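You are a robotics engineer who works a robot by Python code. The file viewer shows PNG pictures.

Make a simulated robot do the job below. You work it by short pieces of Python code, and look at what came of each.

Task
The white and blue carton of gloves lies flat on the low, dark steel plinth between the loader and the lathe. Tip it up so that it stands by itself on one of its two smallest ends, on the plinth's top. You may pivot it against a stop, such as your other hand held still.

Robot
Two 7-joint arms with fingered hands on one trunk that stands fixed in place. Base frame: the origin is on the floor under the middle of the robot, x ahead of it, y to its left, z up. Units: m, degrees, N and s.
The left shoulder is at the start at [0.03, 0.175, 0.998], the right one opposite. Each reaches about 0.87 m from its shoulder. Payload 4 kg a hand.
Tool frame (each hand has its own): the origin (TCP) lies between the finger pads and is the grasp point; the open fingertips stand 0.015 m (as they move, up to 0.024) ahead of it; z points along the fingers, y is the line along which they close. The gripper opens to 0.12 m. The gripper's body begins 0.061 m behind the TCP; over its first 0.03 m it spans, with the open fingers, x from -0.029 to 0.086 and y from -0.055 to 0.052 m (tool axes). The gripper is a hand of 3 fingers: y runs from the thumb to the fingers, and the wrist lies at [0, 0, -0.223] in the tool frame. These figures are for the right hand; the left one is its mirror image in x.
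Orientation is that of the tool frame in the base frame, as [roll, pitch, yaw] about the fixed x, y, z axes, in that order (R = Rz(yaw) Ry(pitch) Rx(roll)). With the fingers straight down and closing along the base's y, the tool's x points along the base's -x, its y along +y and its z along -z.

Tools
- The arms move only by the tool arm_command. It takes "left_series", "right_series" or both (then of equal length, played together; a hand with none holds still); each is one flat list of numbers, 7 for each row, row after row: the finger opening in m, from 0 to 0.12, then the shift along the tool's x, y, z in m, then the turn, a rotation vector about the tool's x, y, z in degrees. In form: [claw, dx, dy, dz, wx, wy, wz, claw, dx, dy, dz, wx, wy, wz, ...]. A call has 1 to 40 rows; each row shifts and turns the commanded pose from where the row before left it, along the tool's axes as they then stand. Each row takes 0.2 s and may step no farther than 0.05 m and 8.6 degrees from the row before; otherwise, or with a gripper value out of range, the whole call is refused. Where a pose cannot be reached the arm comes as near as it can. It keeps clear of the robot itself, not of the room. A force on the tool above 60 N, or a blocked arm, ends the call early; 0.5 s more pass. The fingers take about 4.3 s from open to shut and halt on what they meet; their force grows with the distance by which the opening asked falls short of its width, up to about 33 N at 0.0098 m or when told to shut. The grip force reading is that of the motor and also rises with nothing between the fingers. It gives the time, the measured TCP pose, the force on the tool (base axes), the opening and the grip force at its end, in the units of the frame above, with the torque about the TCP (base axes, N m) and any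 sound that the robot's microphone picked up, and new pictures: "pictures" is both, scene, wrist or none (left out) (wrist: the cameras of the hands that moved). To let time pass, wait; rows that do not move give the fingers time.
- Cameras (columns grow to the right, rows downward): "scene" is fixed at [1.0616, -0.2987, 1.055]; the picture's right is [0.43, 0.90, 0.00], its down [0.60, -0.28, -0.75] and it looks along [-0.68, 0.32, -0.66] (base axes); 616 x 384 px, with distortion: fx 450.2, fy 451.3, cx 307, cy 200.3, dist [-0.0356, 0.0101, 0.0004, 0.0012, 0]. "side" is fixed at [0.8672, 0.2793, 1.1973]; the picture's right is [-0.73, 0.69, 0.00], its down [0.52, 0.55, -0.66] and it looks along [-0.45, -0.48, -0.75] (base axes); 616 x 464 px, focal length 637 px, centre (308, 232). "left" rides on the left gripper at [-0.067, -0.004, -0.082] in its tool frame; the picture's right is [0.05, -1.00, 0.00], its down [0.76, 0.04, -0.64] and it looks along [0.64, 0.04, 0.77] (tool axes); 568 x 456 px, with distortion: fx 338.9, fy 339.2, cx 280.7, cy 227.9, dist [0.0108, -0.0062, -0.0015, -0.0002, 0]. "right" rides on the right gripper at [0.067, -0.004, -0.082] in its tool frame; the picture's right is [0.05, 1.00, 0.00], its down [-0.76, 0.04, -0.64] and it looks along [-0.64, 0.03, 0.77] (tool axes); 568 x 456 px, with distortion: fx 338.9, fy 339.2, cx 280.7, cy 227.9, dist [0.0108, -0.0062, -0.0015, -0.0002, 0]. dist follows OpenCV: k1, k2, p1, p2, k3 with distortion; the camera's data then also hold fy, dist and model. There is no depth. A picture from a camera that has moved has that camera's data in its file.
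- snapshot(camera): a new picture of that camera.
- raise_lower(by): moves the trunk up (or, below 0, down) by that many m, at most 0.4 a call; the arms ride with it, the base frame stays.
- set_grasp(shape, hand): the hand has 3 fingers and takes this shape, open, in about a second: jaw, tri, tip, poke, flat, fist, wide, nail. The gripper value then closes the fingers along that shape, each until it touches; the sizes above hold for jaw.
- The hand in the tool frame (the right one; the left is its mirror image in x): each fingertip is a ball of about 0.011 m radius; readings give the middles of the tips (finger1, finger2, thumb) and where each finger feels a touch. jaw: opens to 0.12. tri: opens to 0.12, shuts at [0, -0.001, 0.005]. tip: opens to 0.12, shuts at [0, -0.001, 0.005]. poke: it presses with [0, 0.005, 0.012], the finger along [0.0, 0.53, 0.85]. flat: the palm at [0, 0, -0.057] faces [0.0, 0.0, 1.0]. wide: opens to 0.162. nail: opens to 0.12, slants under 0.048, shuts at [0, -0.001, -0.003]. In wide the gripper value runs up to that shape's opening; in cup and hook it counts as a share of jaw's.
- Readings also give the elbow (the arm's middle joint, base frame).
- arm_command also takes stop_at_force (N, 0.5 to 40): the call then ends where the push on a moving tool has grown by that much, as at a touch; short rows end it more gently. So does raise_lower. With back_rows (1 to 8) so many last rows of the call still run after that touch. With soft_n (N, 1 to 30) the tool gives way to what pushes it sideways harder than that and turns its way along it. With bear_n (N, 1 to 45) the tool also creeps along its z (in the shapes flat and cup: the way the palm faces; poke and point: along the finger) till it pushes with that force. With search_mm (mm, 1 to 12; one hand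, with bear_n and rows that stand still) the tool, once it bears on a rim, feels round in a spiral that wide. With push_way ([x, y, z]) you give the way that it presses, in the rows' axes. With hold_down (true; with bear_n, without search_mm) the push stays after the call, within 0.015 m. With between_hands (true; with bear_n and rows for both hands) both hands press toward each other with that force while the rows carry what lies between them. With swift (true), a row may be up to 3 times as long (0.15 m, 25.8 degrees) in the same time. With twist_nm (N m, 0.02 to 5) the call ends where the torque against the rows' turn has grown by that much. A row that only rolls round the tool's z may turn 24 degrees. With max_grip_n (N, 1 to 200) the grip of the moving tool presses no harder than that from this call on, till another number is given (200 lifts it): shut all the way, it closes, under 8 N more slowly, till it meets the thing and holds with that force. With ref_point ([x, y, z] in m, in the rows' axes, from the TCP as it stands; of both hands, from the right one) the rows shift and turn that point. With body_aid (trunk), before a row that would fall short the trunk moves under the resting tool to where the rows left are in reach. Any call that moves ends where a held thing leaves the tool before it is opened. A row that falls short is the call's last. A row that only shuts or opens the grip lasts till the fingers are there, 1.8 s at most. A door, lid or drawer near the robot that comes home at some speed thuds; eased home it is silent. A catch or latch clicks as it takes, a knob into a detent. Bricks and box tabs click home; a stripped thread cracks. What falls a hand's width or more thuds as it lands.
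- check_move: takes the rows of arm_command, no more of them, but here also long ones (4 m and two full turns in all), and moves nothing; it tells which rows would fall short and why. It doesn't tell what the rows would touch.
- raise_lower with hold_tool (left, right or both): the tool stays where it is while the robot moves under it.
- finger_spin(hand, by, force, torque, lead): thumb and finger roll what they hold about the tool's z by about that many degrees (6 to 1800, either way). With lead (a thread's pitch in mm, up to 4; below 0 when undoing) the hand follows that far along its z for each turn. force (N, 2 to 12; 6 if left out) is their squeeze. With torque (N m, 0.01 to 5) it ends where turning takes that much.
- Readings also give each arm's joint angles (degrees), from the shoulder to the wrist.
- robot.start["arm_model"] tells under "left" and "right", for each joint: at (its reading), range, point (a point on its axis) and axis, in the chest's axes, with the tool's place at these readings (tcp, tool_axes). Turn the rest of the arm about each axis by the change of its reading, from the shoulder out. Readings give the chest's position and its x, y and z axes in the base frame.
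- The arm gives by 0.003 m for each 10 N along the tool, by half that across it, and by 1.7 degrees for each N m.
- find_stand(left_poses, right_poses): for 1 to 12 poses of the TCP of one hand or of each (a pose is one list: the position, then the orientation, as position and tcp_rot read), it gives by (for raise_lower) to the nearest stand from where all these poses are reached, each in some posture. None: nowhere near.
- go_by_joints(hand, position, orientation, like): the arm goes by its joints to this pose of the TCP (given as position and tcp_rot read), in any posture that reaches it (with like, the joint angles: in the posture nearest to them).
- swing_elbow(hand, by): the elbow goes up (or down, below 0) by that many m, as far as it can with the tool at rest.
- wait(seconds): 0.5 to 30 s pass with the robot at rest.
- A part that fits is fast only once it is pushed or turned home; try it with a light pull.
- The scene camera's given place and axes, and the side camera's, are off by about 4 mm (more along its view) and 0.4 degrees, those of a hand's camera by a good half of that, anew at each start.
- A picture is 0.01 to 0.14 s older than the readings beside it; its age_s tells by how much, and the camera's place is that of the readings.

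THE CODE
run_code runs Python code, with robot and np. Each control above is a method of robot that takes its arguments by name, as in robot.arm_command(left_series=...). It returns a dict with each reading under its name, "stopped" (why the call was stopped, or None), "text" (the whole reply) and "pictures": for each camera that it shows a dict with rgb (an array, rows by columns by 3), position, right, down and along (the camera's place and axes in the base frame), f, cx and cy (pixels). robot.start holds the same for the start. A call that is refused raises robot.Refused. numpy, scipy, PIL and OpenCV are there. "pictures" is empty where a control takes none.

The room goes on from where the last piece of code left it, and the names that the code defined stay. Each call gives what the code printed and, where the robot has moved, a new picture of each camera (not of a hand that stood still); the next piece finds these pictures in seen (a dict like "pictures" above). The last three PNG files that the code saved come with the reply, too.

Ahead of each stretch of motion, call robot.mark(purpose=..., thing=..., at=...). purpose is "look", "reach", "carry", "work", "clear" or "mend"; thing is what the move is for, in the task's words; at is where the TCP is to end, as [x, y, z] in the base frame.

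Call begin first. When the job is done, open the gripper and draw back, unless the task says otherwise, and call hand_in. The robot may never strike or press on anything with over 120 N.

Request:
begin()

```text
The code runs in /workdir/runs/start0.
time: 0.0
left_position: [0.5524, 0.1372, 0.7771]
left_tcp_rot: [179.9, 0.2, 180.0]
left_contact_force: [-0.7, -0.2, 0.4]
left_moment: [0.0, -0.02, -0.02]
left_opening: 0.1202
left_gripper_force: 0.2
left_shape: jaw
left_fingertips: [[-0.0155, 0.0705, 0.005], [0.0146, 0.0714, 0.0055], [-0.0003, -0.0721, 0.0029]]
left_joint angles: [-13.8, 52.0, -15.3, 84.0, -11.0, 46.9, 101.7]
left_elbow: [0.3084, 0.182, 1.184]
right_position: [0.4318, -0.2059, 0.6819]
right_tcp_rot: [179.9, -0.1, -180.0]
right_contact_force: [-0.3, 0.5, -0.2]
right_moment: [0.0, -0.02, -0.01]
right_opening: 0.1198
right_gripper_force: 0.0
right_shape: jaw
right_fingertips: [[0.0153, 0.0692, 0.0054], [-0.015, 0.0707, 0.0052], [-0.0003, -0.0723, 0.0033]]
right_joint angles: [14.4, 47.3, 7.3, 113.1, -59.3, 29.6, -44.8]
right_elbow: [0.2893, -0.3012, 1.1635]
trunk travel left (down, up): [-0.059, 0.481]
chest position: [-0.0004, 0.0006, 0.999]
chest axes: [[1.0, -0.0002, -0.0005], [0.0002, 1.0, 0.0], [0.0005, 0.0, 1.0]]
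at 0 s; pictures: scene, right, left, side
```

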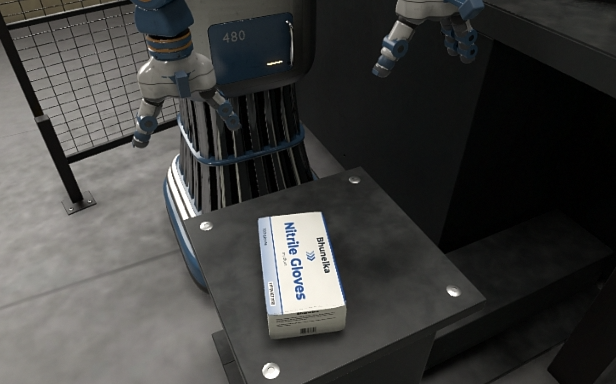

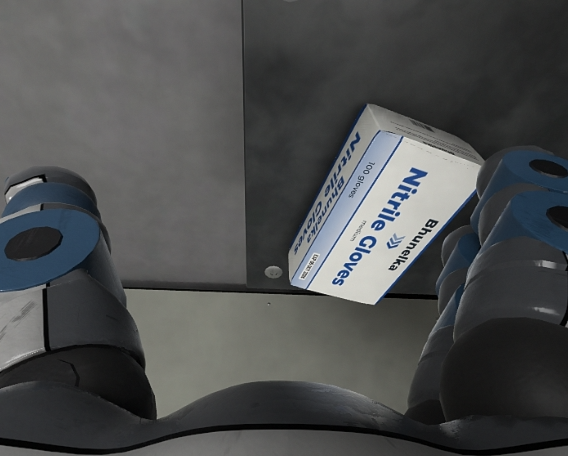

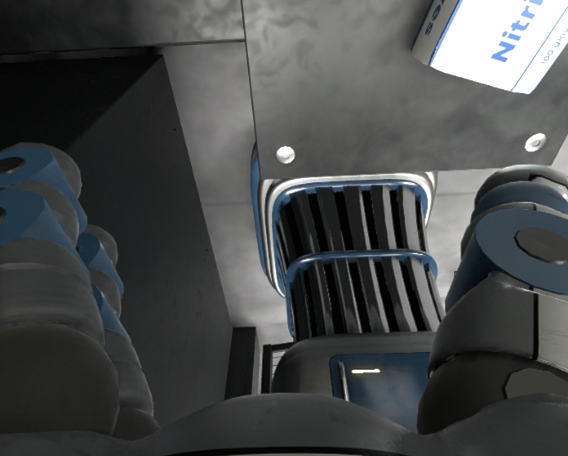

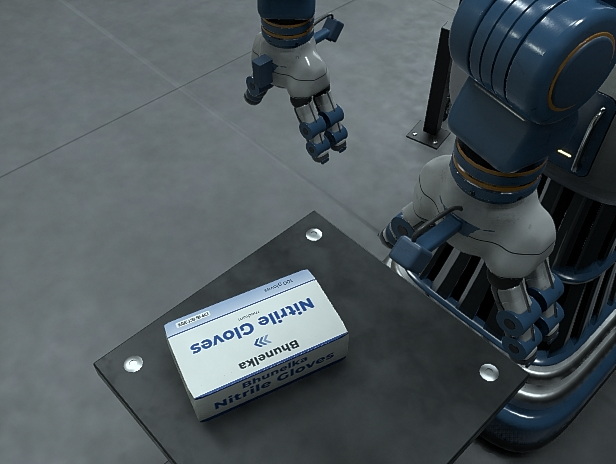

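```python
from PIL import Image
import cv2, pickle
S=robot.start
print(S.keys())
P=S['pictures']
for k,p in P.items():
    print(k,{a:(b if a!='rgb' else b.shape) for a,b in p.items()})
    Image.fromarray(p['rgb']).save(f'{k}0.png')
print(S['arm_model'])
def crop(p,box,s,name,gam=1.0):
    im=p['rgb']
    x0,y0,x1,y1=box
    c=im[y0:y1,x0:x1].astype(np.float32)/255
    c=(c**gam*255).astype(np.uint8)
    c=cv2.resize(c,None,fx=s,fy=s,interpolation=cv2.INTER_CUBIC)
    Image.fromarray(c).save(name)
crop(P['scene'],(230,190,380,360),6,'c_scene.png',0.7)
crop(P['side'],(150,255,370,435),5,'c_side.png',0.7)
crop(P['right'],(260,85,500,320),4,'c_right.png',0.7)
```

```text
dict_keys(['stopped', 'text', 'time', 'left_position', 'left_tcp_rot', 'left_contact_force', 'left_moment', 'left_opening', 'left_gripper_force', 'left_shape', 'left_fingertips', 'left_joint angles', 'left_elbow', 'right_position', 'right_tcp_rot', 'right_contact_force', 'right_moment', 'right_opening', 'right_gripper_force', 'right_shape', 'right_fingertips', 'right_joint angles', 'right_elbow', 'trunk travel left (down, up)', 'chest position', 'chest axes', 'pictures', 'arm_model'])
scene {'position': array([ 1.0616, -0.2987,  1.055 ]), 'right': array([0.4279, 0.9038, 0.    ]), 'down': array([ 0.5951, -0.2817, -0.7527]), 'along': array([-0.6803,  0.3221, -0.6584]), 'f': 450.2, 'cx': 307.0, 'cy': 200.3, 'fy': 451.3, 'dist': array([-0.0356,  0.0101,  0.0004,  0.0012,  0.    ]), 'model': 'radial', 'age_s': 0.086, 'rgb': (384, 616, 3)}
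right {'position': array([ 0.3644, -0.2079,  0.7654]), 'right': array([-5.330e-02,  9.986e-01,  8.000e-04]), 'down': array([0.7656, 0.0403, 0.6421]), 'along': array([ 0.6412,  0.0348, -0.7666]), 'f': 338.9, 'cx': 280.7, 'cy': 227.9, 'fy': 339.2, 'dist': array([ 0.0108, -0.0062, -0.0015, -0.0002,  0.    ]), 'model': 'radial', 'age_s': 0.089, 'rgb': (456, 568, 3)}
left {'position': array([0.6185, 0.1324, 0.8599]), 'right': array([-5.630e-02, -9.984e-01,  2.000e-04]), 'down': array([-0.7654,  0.0433,  0.642 ]), 'along': array([-0.641 ,  0.036 , -0.7666]), 'f': 338.9, 'cx': 280.7, 'cy': 227.9, 'fy': 339.2, 'dist': array([ 0.0108, -0.0062, -0.0015, -0.0002,  0.    ]), 'model': 'radial', 'age_s': 0.069, 'rgb': (456, 568, 3)}
side {'position': array([0.8672, 0.2793, 1.1973]), 'right': array([-0.7256,  0.6881,  0.    ]), 'down': array([ 0.5175,  0.5457, -0.6591]), 'along': array([-0.4535, -0.4783, -0.752 ]), 'f': 637.4, 'cx': 308.0, 'cy': 232.0, 'age_s': 0.072, 'rgb': (464, 616, 3)}
{'left': {'at': [-13.8, 52.02, -15.35, 84.05, -10.98, 46.87, 101.7], 'range': [[-129.0, 129.0], [-84.0, 118.0], [-147.0, 147.0], [2.0, 147.0], [-164.0, 164.0], [-115.0, 115.0], [-172.0, 172.0]], 'point': [[0.0296, 0.1202, -0.1501], [0.0295, 0.175, 0.0002], [0.1059, 0.1785, 0.0644], [0.3072, 0.181, 0.1871], [0.4026, 0.1683, 0.1458], [0.5521, 0.1374, 0.0032], [0.5522, 0.1375, -0.0668]], 'axis': [[-0.0004, 0.3429, 0.9394], [0.2387, 0.9123, -0.3329], [-0.7652, -0.0345, -0.6429], [0.0718, 0.9878, -0.1384], [-0.7157, 0.1477, 0.6826], [0.2029, 0.9792, 0.0008], [-0.0017, -0.0005, 1.0]], 'slides': [False, False, False, False, False, False, False], 'tcp': [0.5525, 0.1375, -0.2194], 'tool_axes': [[-1.0, 0.0002, -0.0017], [0.0002, 1.0, 0.0005], [0.0017, 0.0005, -1.0]]}, 'right': {'at': [14.43, 47.33, 7.26, 113.15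, -59.26, 29.57, -44.8], 'range': [[-129.0, 129.0], [-84.0, 118.0], [-147.0, 147.0], [2.0, 147.0], [-164.0, 164.0], [-115.0, 115.0], [-172.0, 172.0]], 'point': [[0.0296, -0.1201, -0.1501], [0.0295, -0.175, 0.0002], [0.1006, -0.2154, 0.0575], [0.291, -0.3021, 0.1661], [0.3585, -0.2782, 0.0897], [0.4312, -0.2051, -0.092], [0.4312, -0.2051, -0.162]], 'axis': [[0.0004, 0.3429, -0.9394], [0.249, 0.9097, 0.3322], [0.7118, -0.4045, 0.5742], [0.164, 0.8906, 0.4241], [0.3482, 0.35, -0.8696], [-0.7094, 0.7048, -0.0004], [0.0005, -0.0001, -1.0]], 'slides': [False, False, False, False, False, False, False], 'tcp': [0.4313, -0.2051, -0.3145], 'tool_axes': [[-1.0, 0.0002, -0.0005], [0.0002, 1.0, -0.0001], [0.0005, -0.0001, -1.0]]}}
at 0 s; pictures: c_scene.png, c_side.png, c_right.png
```

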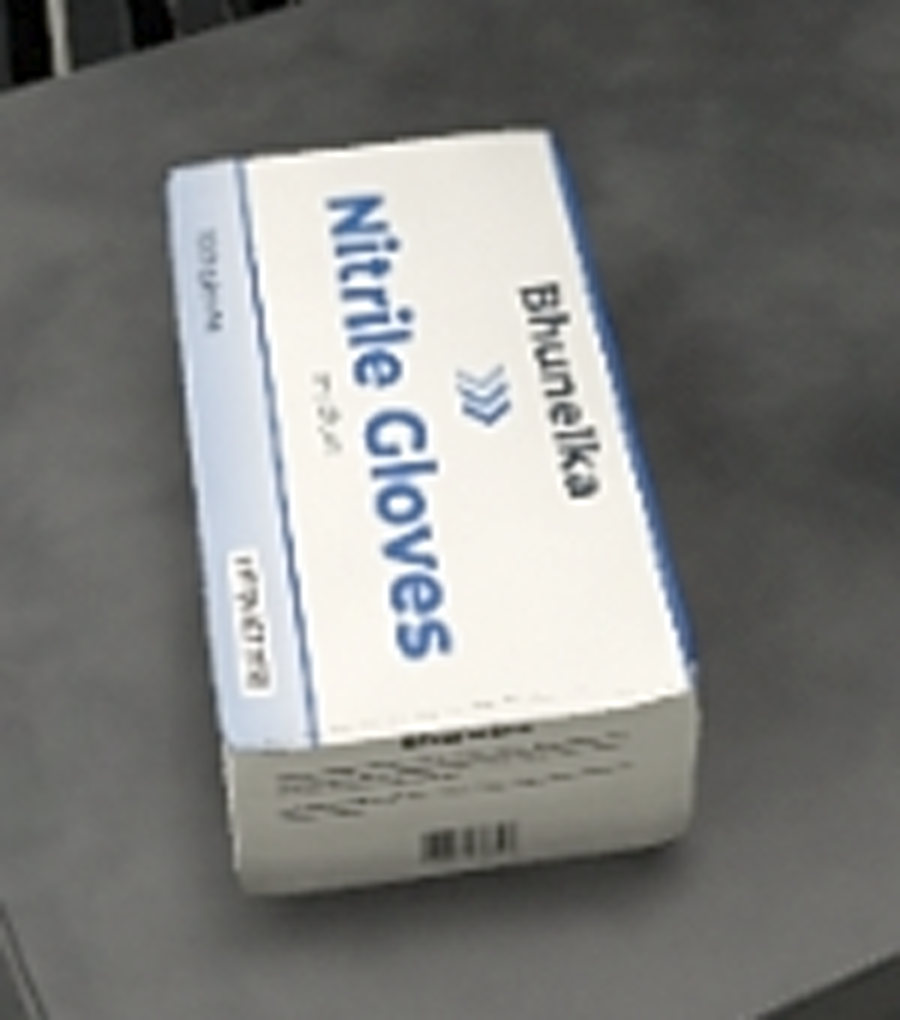

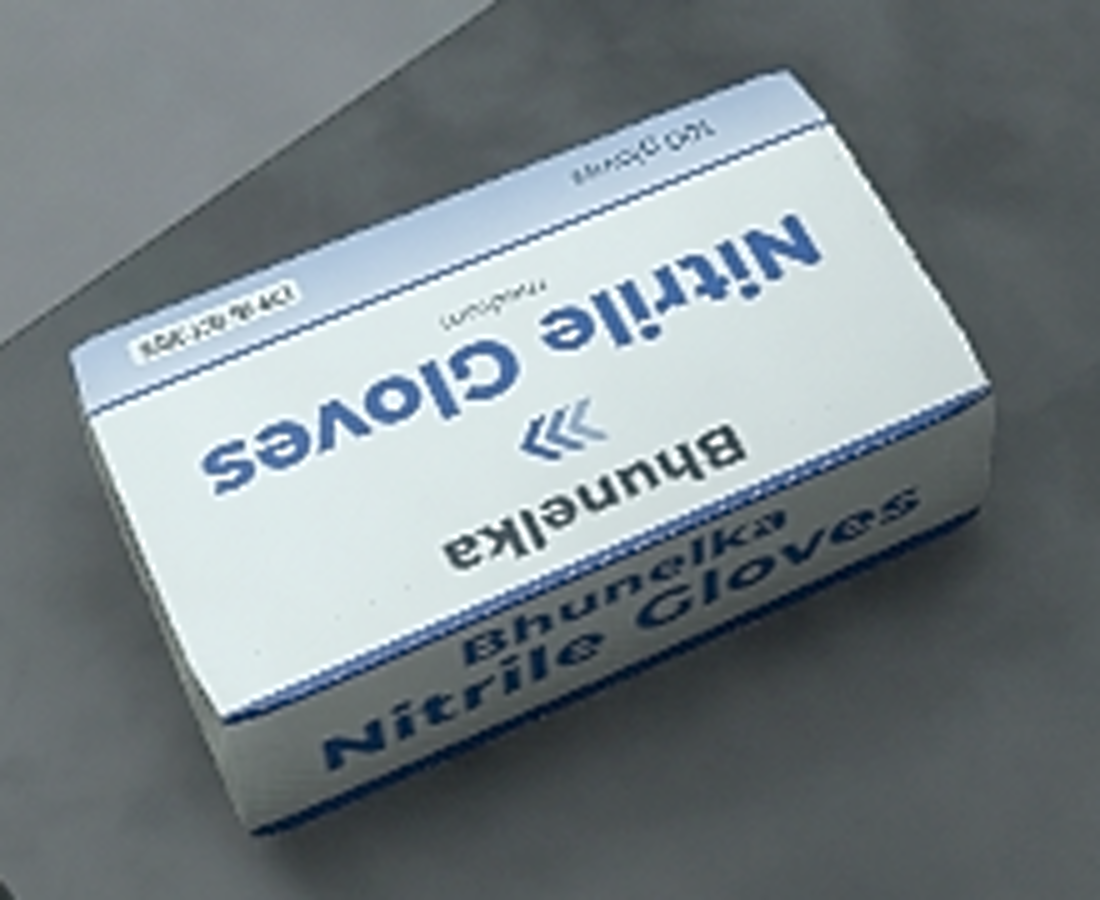

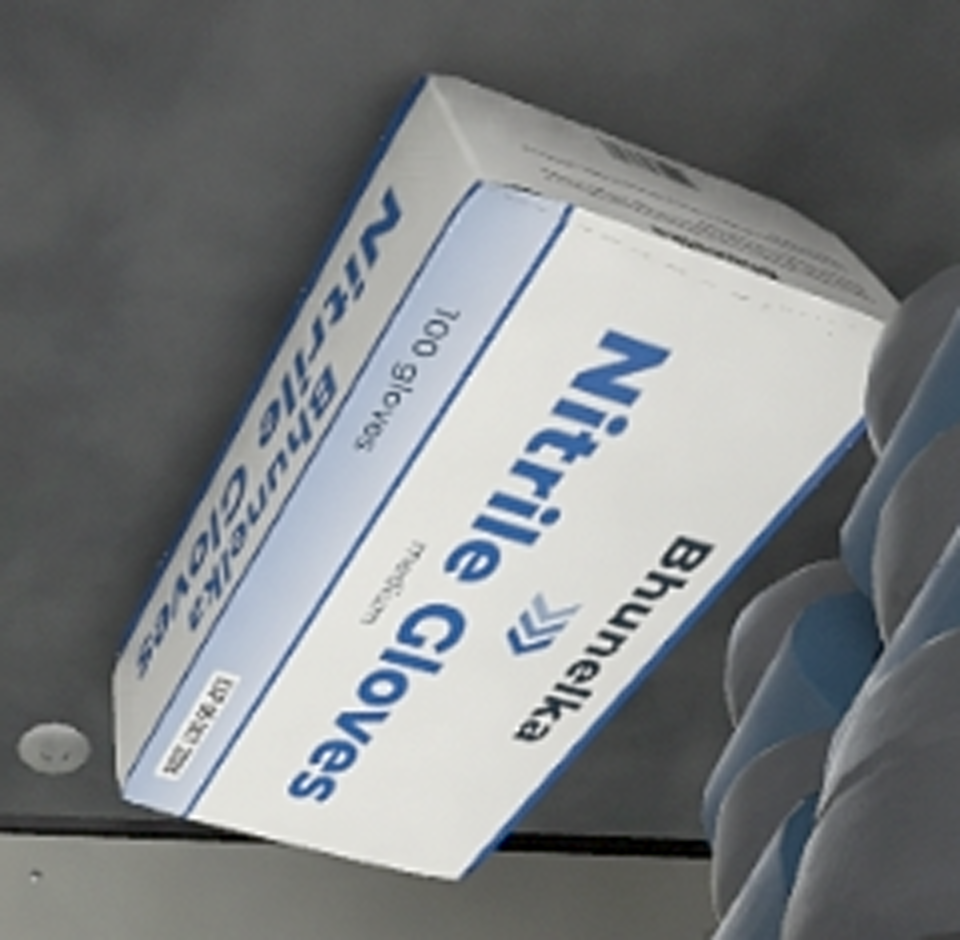

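```python
from scipy.spatial.transform import Rotation as Rot
from scipy.optimize import least_squares
np.set_printoptions(precision=4,suppress=True,linewidth=160)
def KD(p):
    K=np.array([[p['f'],0,p['cx']],[0,p.get('fy',p['f']),p['cy']],[0,0,1.]])
    d=np.array(p.get('dist',np.zeros(5)),float)
    return K,d
def ray(p,uv):
    K,d=KD(p)
    x,y=cv2.undistortPoints(np.array([[uv]],float),K,d)[0,0]
    v=x*np.array(p['right'])+y*np.array(p['down'])+np.array(p['along'])
    return np.array(p['position']),v/np.linalg.norm(v)
def proj(p,X):
    X=np.atleast_2d(X)-np.array(p['position'])
    M=np.array([p['right'],p['down'],p['along']])
    K,d=KD(p)
    return cv2.projectPoints((X@M.T).astype(float),np.zeros(3),np.zeros(3),K,d)[0][:,0]
def tri(obs):
    A=np.zeros((3,3));b=np.zeros(3)
    for p,uv in obs:
        o,v=ray(p,uv);M=np.eye(3)-np.outer(v,v);A+=M;b+=M@o
    X=np.linalg.solve(A,b)
    return X,[np.round(proj(p,X)[0]-uv,1) for p,uv in obs]
def onz(p,uv,z):
    o,v=ray(p,uv);return o+v*(z-o[2])/v[2]
sc=lambda x,y:(P['scene'],np.array([230+(x+.5)/6-.5,190+(y+.5)/6-.5]))
sd=lambda x,y:(P['side'],np.array([150+(x+.5)/5-.5,255+(y+.5)/5-.5]))
rt=lambda x,y:(P['right'],np.array([260+(x+.5)/4-.5,85+(y+.5)/4-.5]))
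obs={'A':[sc(168,168),sd(785,68),rt(480,182),(P['left'],np.array([530,94.]))],
'B':[sc(550,128),sd(992,388),(P['left'],np.array([428,66.]))],
'C':[sc(697,685),sd(222,718),rt(460,882)],
'D':[sc(226,752),sd(68,350),rt(122,797)],
'C2':[sc(690,840),sd(255,836)],
'D2':[sc(243,895),rt(113,665)],
'B2':[sd(980,515),(P['left'],np.array([412,52.]))]}
X={}
for k,o in obs.items():
    X[k],e=tri(o);print(k,X[k],e)
for a,b in ['AB','BC','CD','DA']: print(a,b,np.linalg.norm(X[a]-X[b]),X[b]-X[a])
print('bolts')
print(tri([(P['scene'],np.array([206,226.])),(P['side'],np.array([314,234.5])),(P['left'],np.array([535,142.]))]))
print(tri([(P['scene'],np.array([354.5,180.])),(P['side'],np.array([489,372.5])),(P['left'],np.array([285.5,154.5]))]))
print(tri([(P['scene'],np.array([271,370.5])),(P['side'],np.array([133,364.])),(P['right'],np.array([273,272.]))]))
print('corners')
print(tri([(P['scene'],np.array([182,220.])),(P['side'],np.array([315,211.]))]))
print(tri([(P['right'],np.array([246,284.])),(P['side'],np.array([93,363.]))]))
```

```text
A [ 0.4833 -0.1223  0.4913] [array([ 1.2, -0.5]), array([ 3. , -2.5]), array([-6.3,  1.9]), array([-1.5, -3. ])]
B [ 0.5167 -0.0111  0.4887] [array([0.2, 0.7]), array([ 1.8, -2.6]), array([-0.2, -3.1])]
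C [ 0.7198 -0.0697  0.4917] [array([1.6, 0.4]), array([ 2.9, -0.8]), array([-2.9,  0.9])]
D [ 0.6864 -0.1829  0.4894] [array([2.1, 0.4]), array([ 2.2, -0.4]), array([-3.3,  0.9])]
C2 [ 0.7228 -0.0714  0.4279] [array([0.3, 0.3]), array([ 0.2, -0.6])]
D2 [ 0.6866 -0.1829  0.4282] [array([ 1.4, -0.6]), array([-1.7, -0.3])]
B2 [ 0.5002 -0.0296  0.3764] [array([-0.8, -0.7]), array([-1.2,  0.2])]
A B 0.11615368790060418 [ 0.0334  0.1112 -0.0026]
B C 0.21141140428258884 [ 0.2031 -0.0586  0.003 ]
C D 0.11804879357937939 [-0.0334 -0.1132 -0.0023]
D A 0.21194984452032592 [-0.2031  0.0605  0.0019]
bolts
(array([ 0.3908, -0.206 ,  0.4211]), [array([0. , 0.1]), array([ 1.3, -2.4]), array([-0.4, -2.9])])
(array([0.3904, 0.1382, 0.4203]), [array([0.2, 0.4]), array([ 1.8, -2.2]), array([ 0.1, -2. ])])
(array([ 0.7367, -0.2018,  0.4242]), [array([1.5, 0.8]), array([ 2. , -0.7]), array([-1.8,  0.8])])
corners
(array([ 0.3537, -0.2444,  0.4185]), [array([1. , 1.1]), array([ 0.3, -1.8])])
(array([ 0.7761, -0.243 ,  0.4167]), [array([-1.9,  1.4]), array([2.2, 1.4])])
at 0 s; pictures: none, as the robot has not moved
```

```python
crop(P['scene'],(0,0,616,384),2,'c_scene.png',0.5)
crop(P['left'],(0,0,568,456),2,'c_left.png',0.6)
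crop(P['side'],(0,0,616,464),2,'c_side.png',0.6)
print(onz(P['left'],np.array([163,53.]),0),onz(P['left'],np.array([232,328.]),0))
print(onz(P['scene'],np.array([305,125.]),0),onz(P['scene'],np.array([345,168.]),0))
print(onz(P['scene'],np.array([485,299.]),0.418),onz(P['scene'],np.array([360,167.]),0.418))
```

```text
[0.4386 0.414  0.    ] [-0.6612  0.4188  0.    ]
[-0.4865  0.4244  0.    ] [-0.137   0.4318  0.    ]
[0.7683 0.1801 0.418 ] [0.3496 0.1761 0.418 ]
at 0 s; pictures: c_scene.png, c_left.png, c_side.png
```

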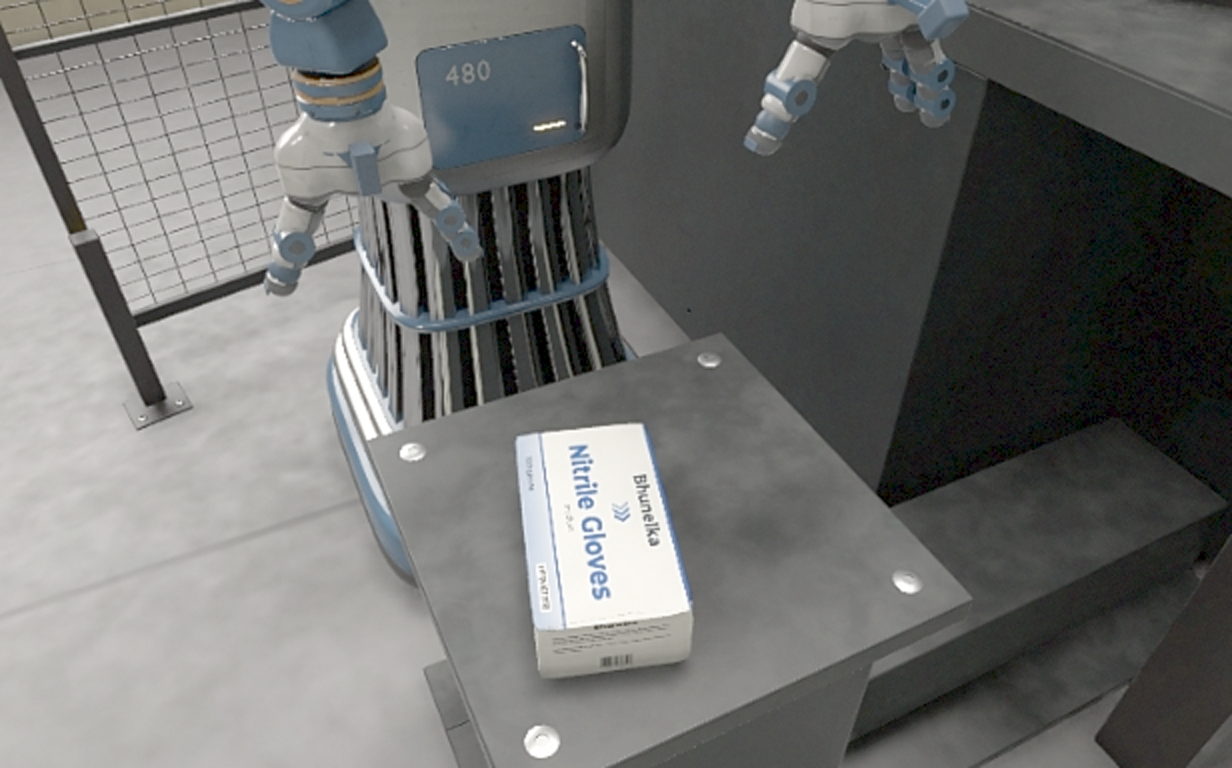

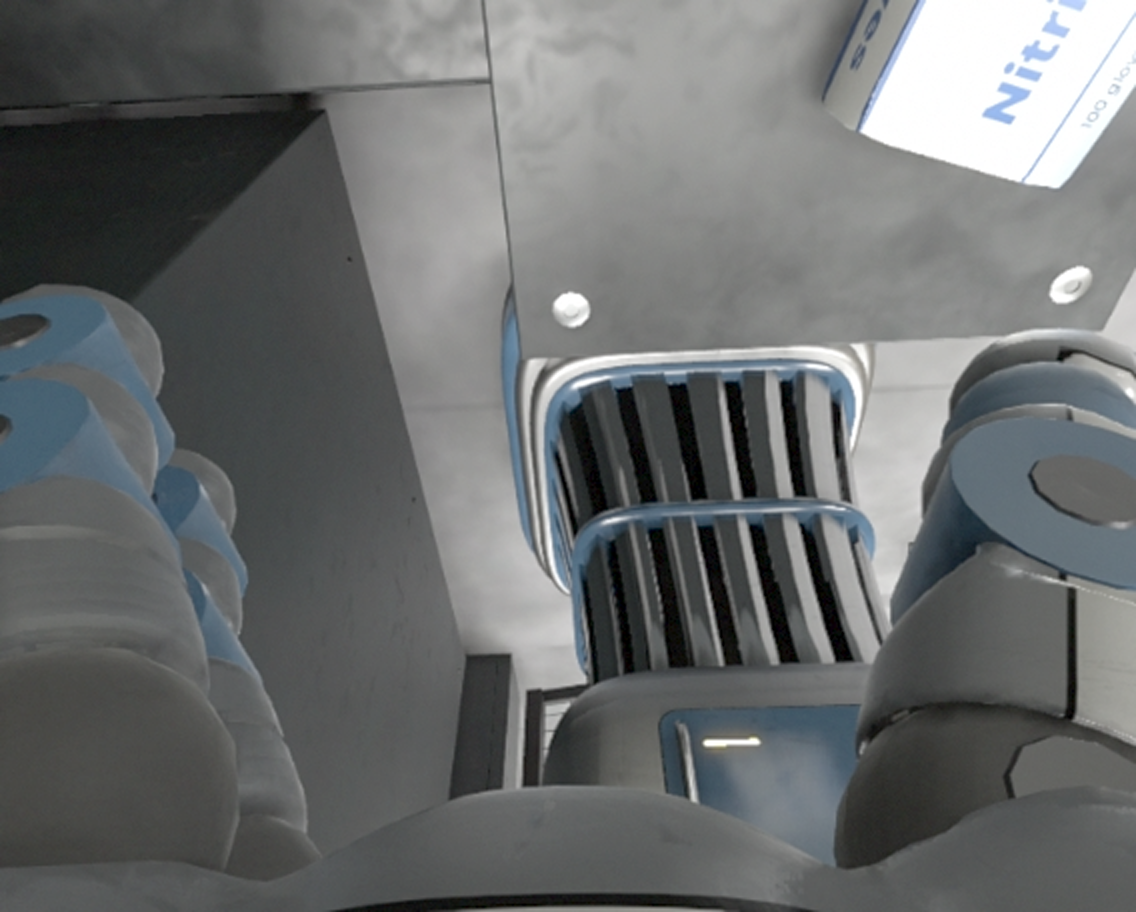

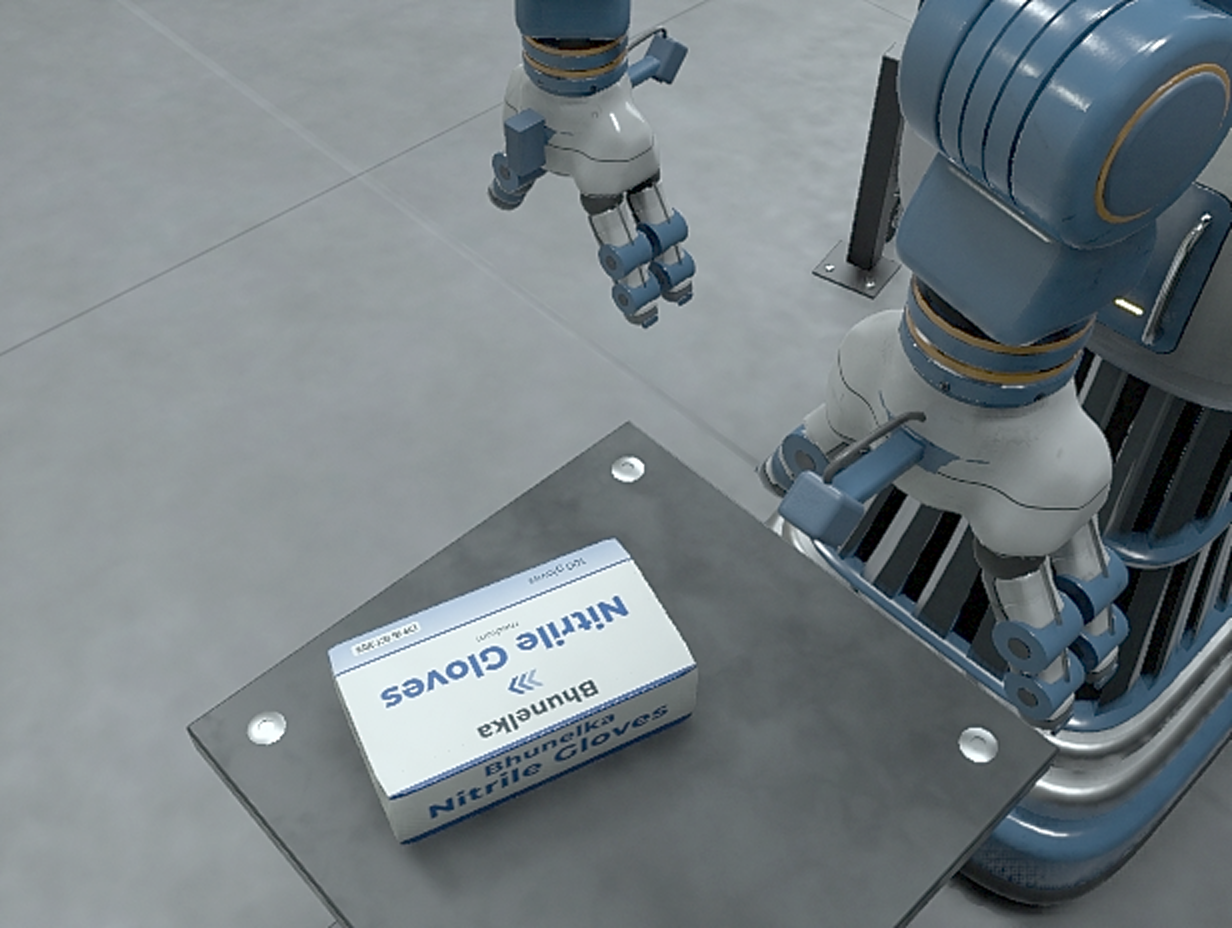

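```python
def snap(cam,n=5):
    ims=[]
    for i in range(n):
        p=robot.snapshot(camera=cam)['pictures'][cam];ims.append(p['rgb'].astype(np.float32))
    p=dict(p);p['rgb']=np.clip(np.mean(ims,0)+.5,0,255).astype(np.uint8);return p
Q={c:snap(c,4) for c in ['scene','side','left','right']}
crop(Q['left'],(395,0,568,170),6,'c_left.png',0.9)
crop(Q['right'],(335,90,495,200),7,'c_right.png',0.8)
crop(Q['right'],(235,215,395,320),7,'c_right2.png',0.8)
```

```text
at 0 s; pictures: c_left.png, c_right.png, c_right2.png
```

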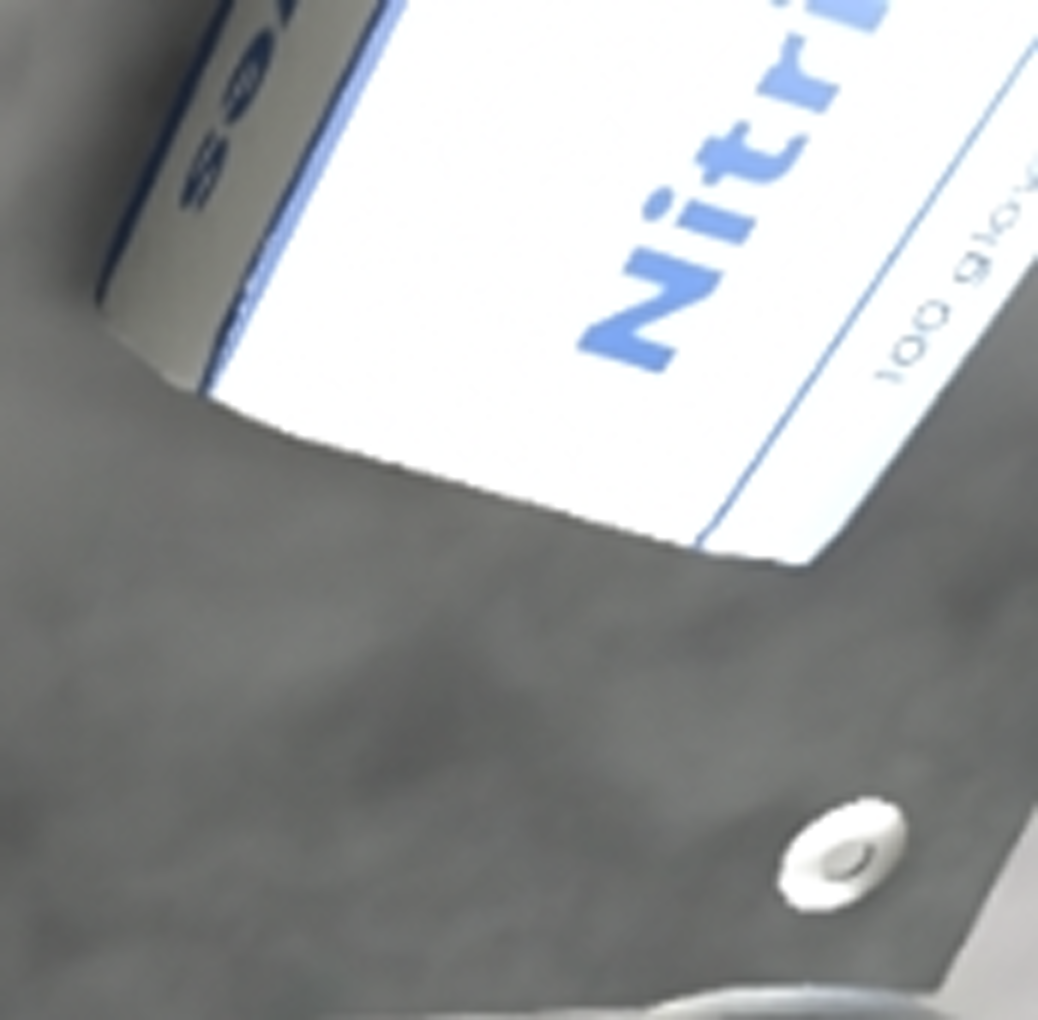

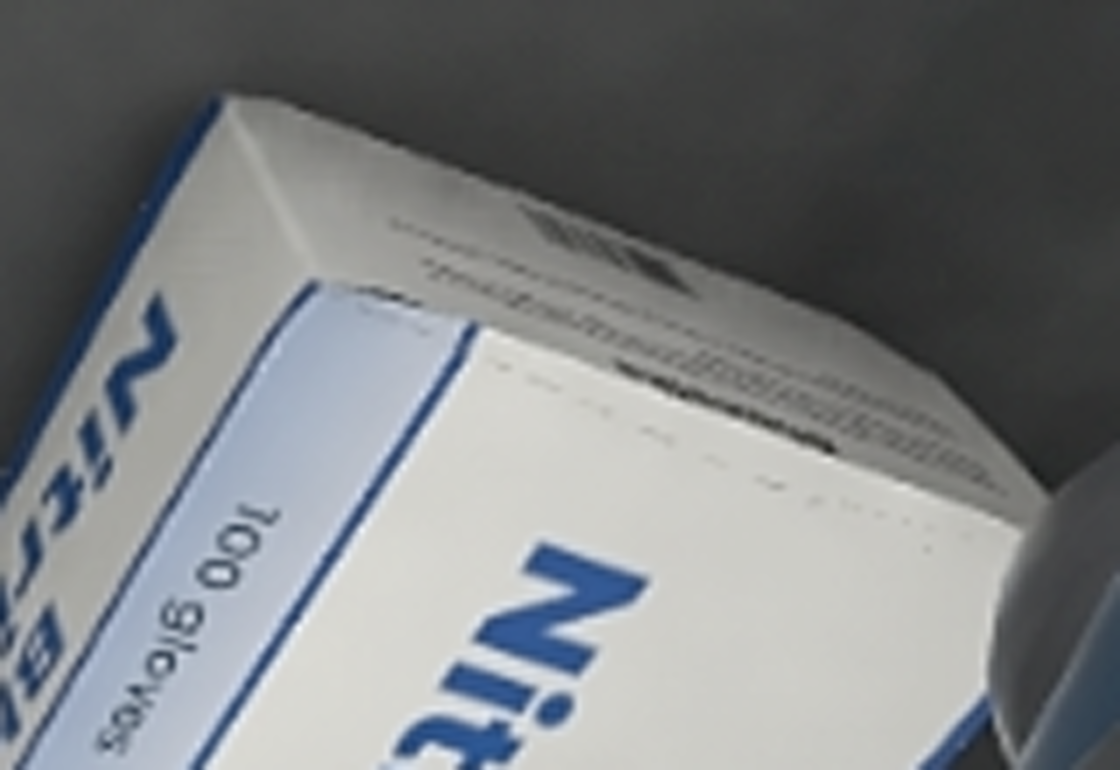

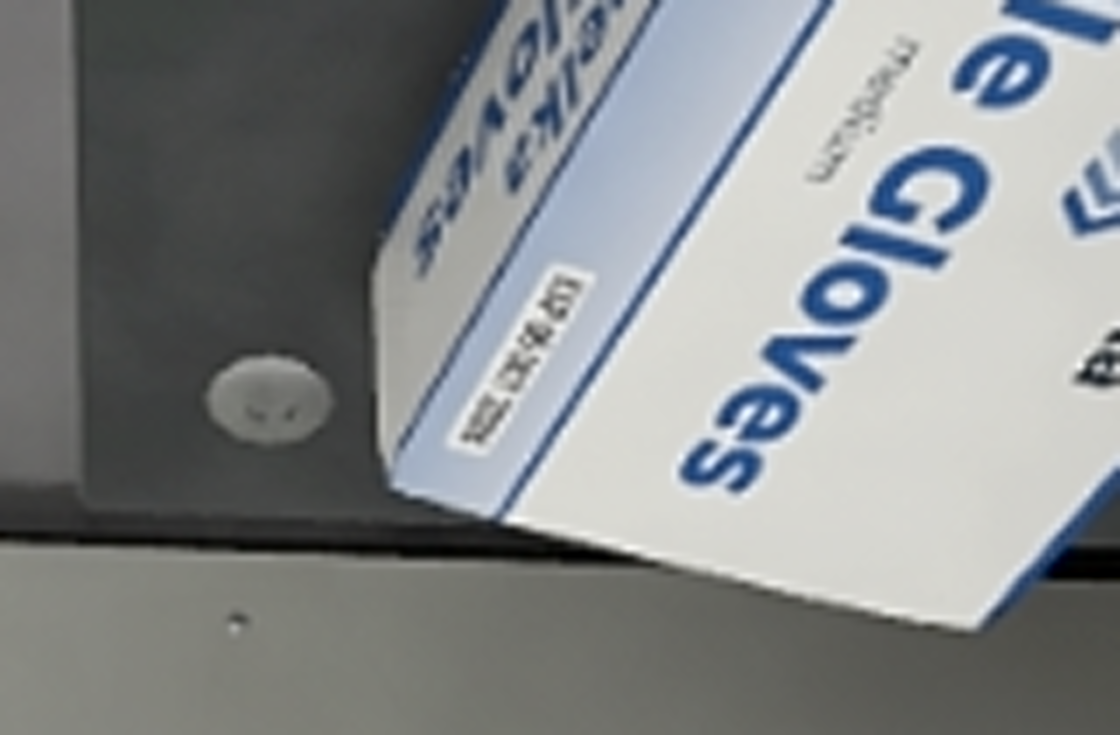

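```python
from scipy.ndimage import map_coordinates, gaussian_filter
cams=['scene','side','left','right']
def adj(p,d):
    q=dict(p);R=Rot.from_rotvec(d[3:]).as_matrix()
    q['position']=np.array(p['position'])+d[:3]
    for k in ['right','down','along']: q[k]=R@np.array(p[k])
    return q
def model(g):
    cx,cy,yaw,L,W,H,z0,x0,x1,y0,y1,pyaw,ins,bz=g
    u=np.array([np.cos(yaw),np.sin(yaw),0]);w=np.array([-u[1],u[0],0]);c=np.array([cx,cy,z0]);Z=np.array([0,0,1.])
    V={}
    for k,(a,b) in dict(A=(-1,-1),B=(-1,1),C=(1,1),D=(1,-1)).items():
        V[k.lower()]=c+a*L/2*u+b*W/2*w;V[k]=V[k.lower()]+H*Z
    Rp=Rot.from_euler('z',pyaw).as_matrix();pc=np.array([.56,-.03,0])
    for k,(x,y,sx,sy) in dict(p=(x0,y0,1,1),q=(x0,y1,1,-1),r=(x1,y1,-1,-1),s=(x1,y0,-1,1)).items():
        V[k]=pc+Rp@(np.array([x,y,z0])-pc)
        V['b'+k]=pc+Rp@(np.array([x+sx*ins,y+sy*ins,z0+bz])-pc)
    return V
g0=np.array([.6015,-.0965,np.radians(-16.3),.216,.121,.07,.421,.355,.772,-.241,.175,0.005,.035,.001])
pts=[('scene','bp',(206,226)),('side','bp',(314,234.5)),('left','bp',(535,142)),('scene','bq',(354.5,180)),('side','bq',(489,372.5)),('left','bq',(285.3,154.5)),('scene','bs',(270.8,370.3)),('side','bs',(133,364)),('right','bs',(273,271.7)),('scene','br',(453.3,291))]
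# refine bolt centres
pts2=[]
for c,k,uv in pts:
    im=Q[c]['rgb'].astype(float).mean(2);x,y=int(round(uv[0])),int(round(uv[1]));r=12
    pa=im[y-r:y+r+1,x-r:x+r+1];m=(pa>(np.median(pa)+np.percentile(pa,95))/2).astype(np.uint8)
    cs,_=cv2.findContours(m,cv2.RETR_EXTERNAL,cv2.CHAIN_APPROX_NONE);cn=cv2.convexHull(max(cs,key=cv2.contourArea));M=cv2.moments(cn)
    pts2.append((c,k,np.array([x-r+M['m10']/M['m00'],y-r+M['m01']/M['m00']])));print(c,k,uv,pts2[-1][2])
edges={'scene':['AB','DA','CD','cd','BC','pq','qr','rs','sp'],'side':['AB','DA','CD','bc','sp','pq'],'left':['AB','DA','bc','pq','qr','sp'],'right':['AB','ab','CD','BC','da','sp']}
cor=[('scene','A',sc(168,168)[1]),('side','A',sd(785,68)[1]),('right','A',rt(480,182)[1]),('left','A',(529,94)),('scene','B',sc(550,128)[1]),('side','B',sd(992,388)[1]),('left','B',(429,66)),('scene','C',sc(697,685)[1]),('side','C',sd(222,718)[1]),('right','C',rt(460,882)[1]),('scene','D',sc(226,752)[1]),('side','D',sd(68,350)[1]),('right','D',rt(122,797)[1])]
def res(x,E):
    V=model(x[:14]);C={c:adj(Q[c],x[14+6*i:20+6*i]) for i,c in enumerate(cams)}
    cp=dict(zip('ABCD',x[38:50].reshape(4,3)))
    r=[]
    for c,k,uv in pts2: r+=list((proj(C[c],V[k])[0]-uv)/.5)
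    for c,k,uv in cor: r+=list((proj(C[c],cp[k])[0]-uv)/.7)
    for c,e,uv in E:
        K,d=KD(C[c]);n=np.cross(V[e[0]]-C[c]['position'],V[e[1]]-C[c]['position']);n/=np.linalg.norm(n)
        xy=cv2.undistortPoints(uv[:,None,:],K,d)[:,0]
        v=xy[:,:1]*C[c]['right']+xy[:,1:]*C[c]['down']+C[c]['along']
        r+=list(v@n*K[0,0]/.4/np.sqrt(len(uv)/2))
    for i,c in enumerate(cams):
        s=1 if i<2 else .6
        r+=list(x[14+6*i:17+6*i]/(.004*s))+list(x[17+6*i:20+6*i]/np.radians(.35*s))
    r+=list((x[:14]-g0)/np.array([.02,.02,.05,.02,.02,.02,.02,.02,.02,.02,.02,.03,.005,.001]))
    return np.array(r)
x=np.r_[g0,np.zeros(24),np.concatenate([X[k] for k in 'ABCD'])]
x=least_squares(res,x,args=([],),x_scale=.01).x
print(x[:14],x[38:].reshape(4,3))
cp=x[38:].reshape(4,3);x[0:2]=cp.mean(0)[:2];x[5]=cp[:,2].mean()+.002-x[6]
for it,rng in enumerate([4,2.5]):
    V=model(x[:14]);C={c:adj(Q[c],x[14+6*i:20+6*i]) for i,c in enumerate(cams)}
    E=[]
    for c in cams:
        im=Q[c]['rgb'].astype(float);h,wd=im.shape[:2]
        for e in edges[c]:
            ts=np.linspace(.18,.82,24);Xs=V[e[0]]+ts[:,None]*(V[e[1]]-V[e[0]]);uv=proj(C[c],Xs)
            t=uv[-1]-uv[0];t/=np.linalg.norm(t);n=np.array([-t[1],t[0]]);ss=np.arange(-rng,rng+.01,.1);o=[];of=[]
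            for p_ in uv:
                if not(5<p_[0]<wd-6 and 5<p_[1]<h-6):continue
                g=0
                for ch in range(3):
                    f=lambda s:map_coordinates(im[:,:,ch],[p_[1]+s*n[1],p_[0]+s*n[0]],order=1)
                    g=g+(f(ss+.7)-f(ss-.7))**2
                j=np.argmax(g);m=np.abs(ss-ss[j])<1;s=(ss[m]*g[m]).sum()/g[m].sum();o.append(p_+s*n);of.append(s)
            if len(o)>3:
                of=np.array(of);k=np.abs(of-np.median(of))<1.0
                if k.sum()>3:E.append((c,e,np.array(o)[k]))
                if it==1:print(c,e,len(o),k.sum(),round(np.median(of),2))
    sol=least_squares(res,x,args=(E,),x_scale=.01,loss='soft_l1');x=sol.x
    print(x[:14],np.degrees(x[2]))
print(np.sqrt(np.diag(np.linalg.inv(sol.jac.T@sol.jac)))[:14])
print(x[14:38].reshape(4,6))
G=x[:14].copy();CAL={c:x[14+6*i:20+6*i].copy() for i,c in enumerate(cams)}
```

```text
scene bp (206, 226) [204.9339 225.7631]
side bp (314, 234.5) [313.8831 234.5843]
left bp (535, 142) [534.2546 141.9657]
scene bq (354.5, 180) [354.0135 179.8653]
side bq (489, 372.5) [486.6866 376.4279]
left bq (285.3, 154.5) [285.8152 153.7723]
scene bs (270.8, 370.3) [270.0313 370.7882]
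side bs (133, 364) [133.2958 364.7476]
right bs (273, 271.7) [272.8777 271.514 ]
scene br (453.3, 291) [452.6694 291.8224]
[ 0.6015 -0.0965 -0.2845  0.216   0.121   0.07    0.4231  0.3566  0.7694 -0.2361  0.1765 -0.0033  0.0355  0.001 ] [[ 0.4824 -0.1199  0.4918]
 [ 0.5168 -0.0073  0.4933]
 [ 0.7171 -0.0689  0.4925]
 [ 0.6834 -0.1815  0.4906]]
[ 0.5993 -0.0968 -0.2958  0.214   0.1168  0.0638  0.4292  0.3543  0.7719 -0.241   0.1767 -0.006   0.0388 -0.0015] -16.94972150104335
scene AB 24 24 0.08
scene DA 24 24 -0.37
scene CD 24 24 -0.11
scene cd 24 24 0.11
scene BC 24 24 -0.21
scene pq 24 20 0.1
scene qr 24 24 -0.14
scene rs 22 22 0.02
scene sp 24 13 -1.21
side AB 24 24 -0.17
side DA 24 24 -0.55
side CD 24 24 -0.06
side bc 24 24 0.39
side sp 24 24 0.34
side pq 24 14 -0.36
left AB 24 24 0.11
left pq 24 23 0.14
left qr 13 7 -0.14
right AB 24 24 -0.2
right ab 24 23 0.12
right CD 24 24 0.16
right BC 24 24 0.33
right da 24 24 0.97
right sp 24 24 -1.29
[ 0.5994 -0.0973 -0.2982  0.2139  0.1162  0.0639  0.4296  0.354   0.7716 -0.2425  0.1765 -0.0043  0.0392 -0.0012] -17.08708912415384
[0.0019 0.0026 0.0046 0.0013 0.0008 0.0008 0.0034 0.0025 0.0022 0.0029 0.0029 0.0033 0.0004 0.0008]
[[-0.0029 -0.0017 -0.0037  0.0031  0.0053 -0.0083]
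 [-0.0031  0.0051 -0.0001 -0.0061  0.0049  0.0015]
 [ 0.0008  0.0018  0.0005 -0.0023 -0.0001  0.0023]
 [ 0.0012 -0.0037  0.0005 -0.0003 -0.0008 -0.0024]]
at 0 s; pictures: none, as the robot has not moved
```

```python
tiles=[]
for c,k,uv in pts:
    x_,y_=int(round(uv[0])),int(round(uv[1]));r=13
    pa=Q[c]['rgb'][y_-r:y_+r+1,x_-r:x_+r+1]
    t=cv2.resize(pa,None,fx=10,fy=10,interpolation=cv2.INTER_CUBIC)
    cv2.drawMarker(t,(135,135),(255,0,0),cv2.MARKER_CROSS,10,1);tiles.append(t);print(c,k,x_,y_)
Image.fromarray(np.vstack([np.hstack(tiles[:5]),np.hstack(tiles[5:])])).save('bolts.png')
def overlay(p,segs,box,s,name,gam=.7):
    x0,y0,x1,y1=box
    c=((p['rgb'][y0:y1,x0:x1]/255.)**gam*255).astype(np.uint8);c=cv2.resize(c,None,fx=s,fy=s,interpolation=cv2.INTER_CUBIC)
    for a,b in segs:
        Xs=a+np.linspace(0,1,20)[:,None]*(b-a)
        Xs=Xs[(Xs-p['position'])@p['along']>.02]
        if len(Xs)<2: continue
        uv=(proj(p,Xs)-[x0,y0]+.5)*s-.5
        uv=uv[(np.abs(uv)<3000).all(1)]
        if len(uv)>1: cv2.polylines(c,[np.round(uv).astype(np.int32)],False,(255,0,0),1,cv2.LINE_AA)
    Image.fromarray(c).save(name)
V=model(G);al=['AB','BC','CD','DA','ab','bc','cd','da','Aa','Bb','Cc','Dd','pq','qr','rs','sp']
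segs=[(V[e[0]],V[e[1]]) for e in al]
overlay(adj(Q['scene'],CAL['scene']),segs,(170,155,500,384),4,'o1.png')
overlay(adj(Q['side'],CAL['side']),segs,(80,200,540,464),3,'o2.png')
```

```text
scene bp 206 226
side bp 314 234
left bp 535 142
scene bq 354 180
side bq 489 372
left bq 285 154
scene bs 271 370
side bs 133 364
right bs 273 272
scene br 453 291
at 0 s; pictures: bolts.png, o1.png, o2.png
```

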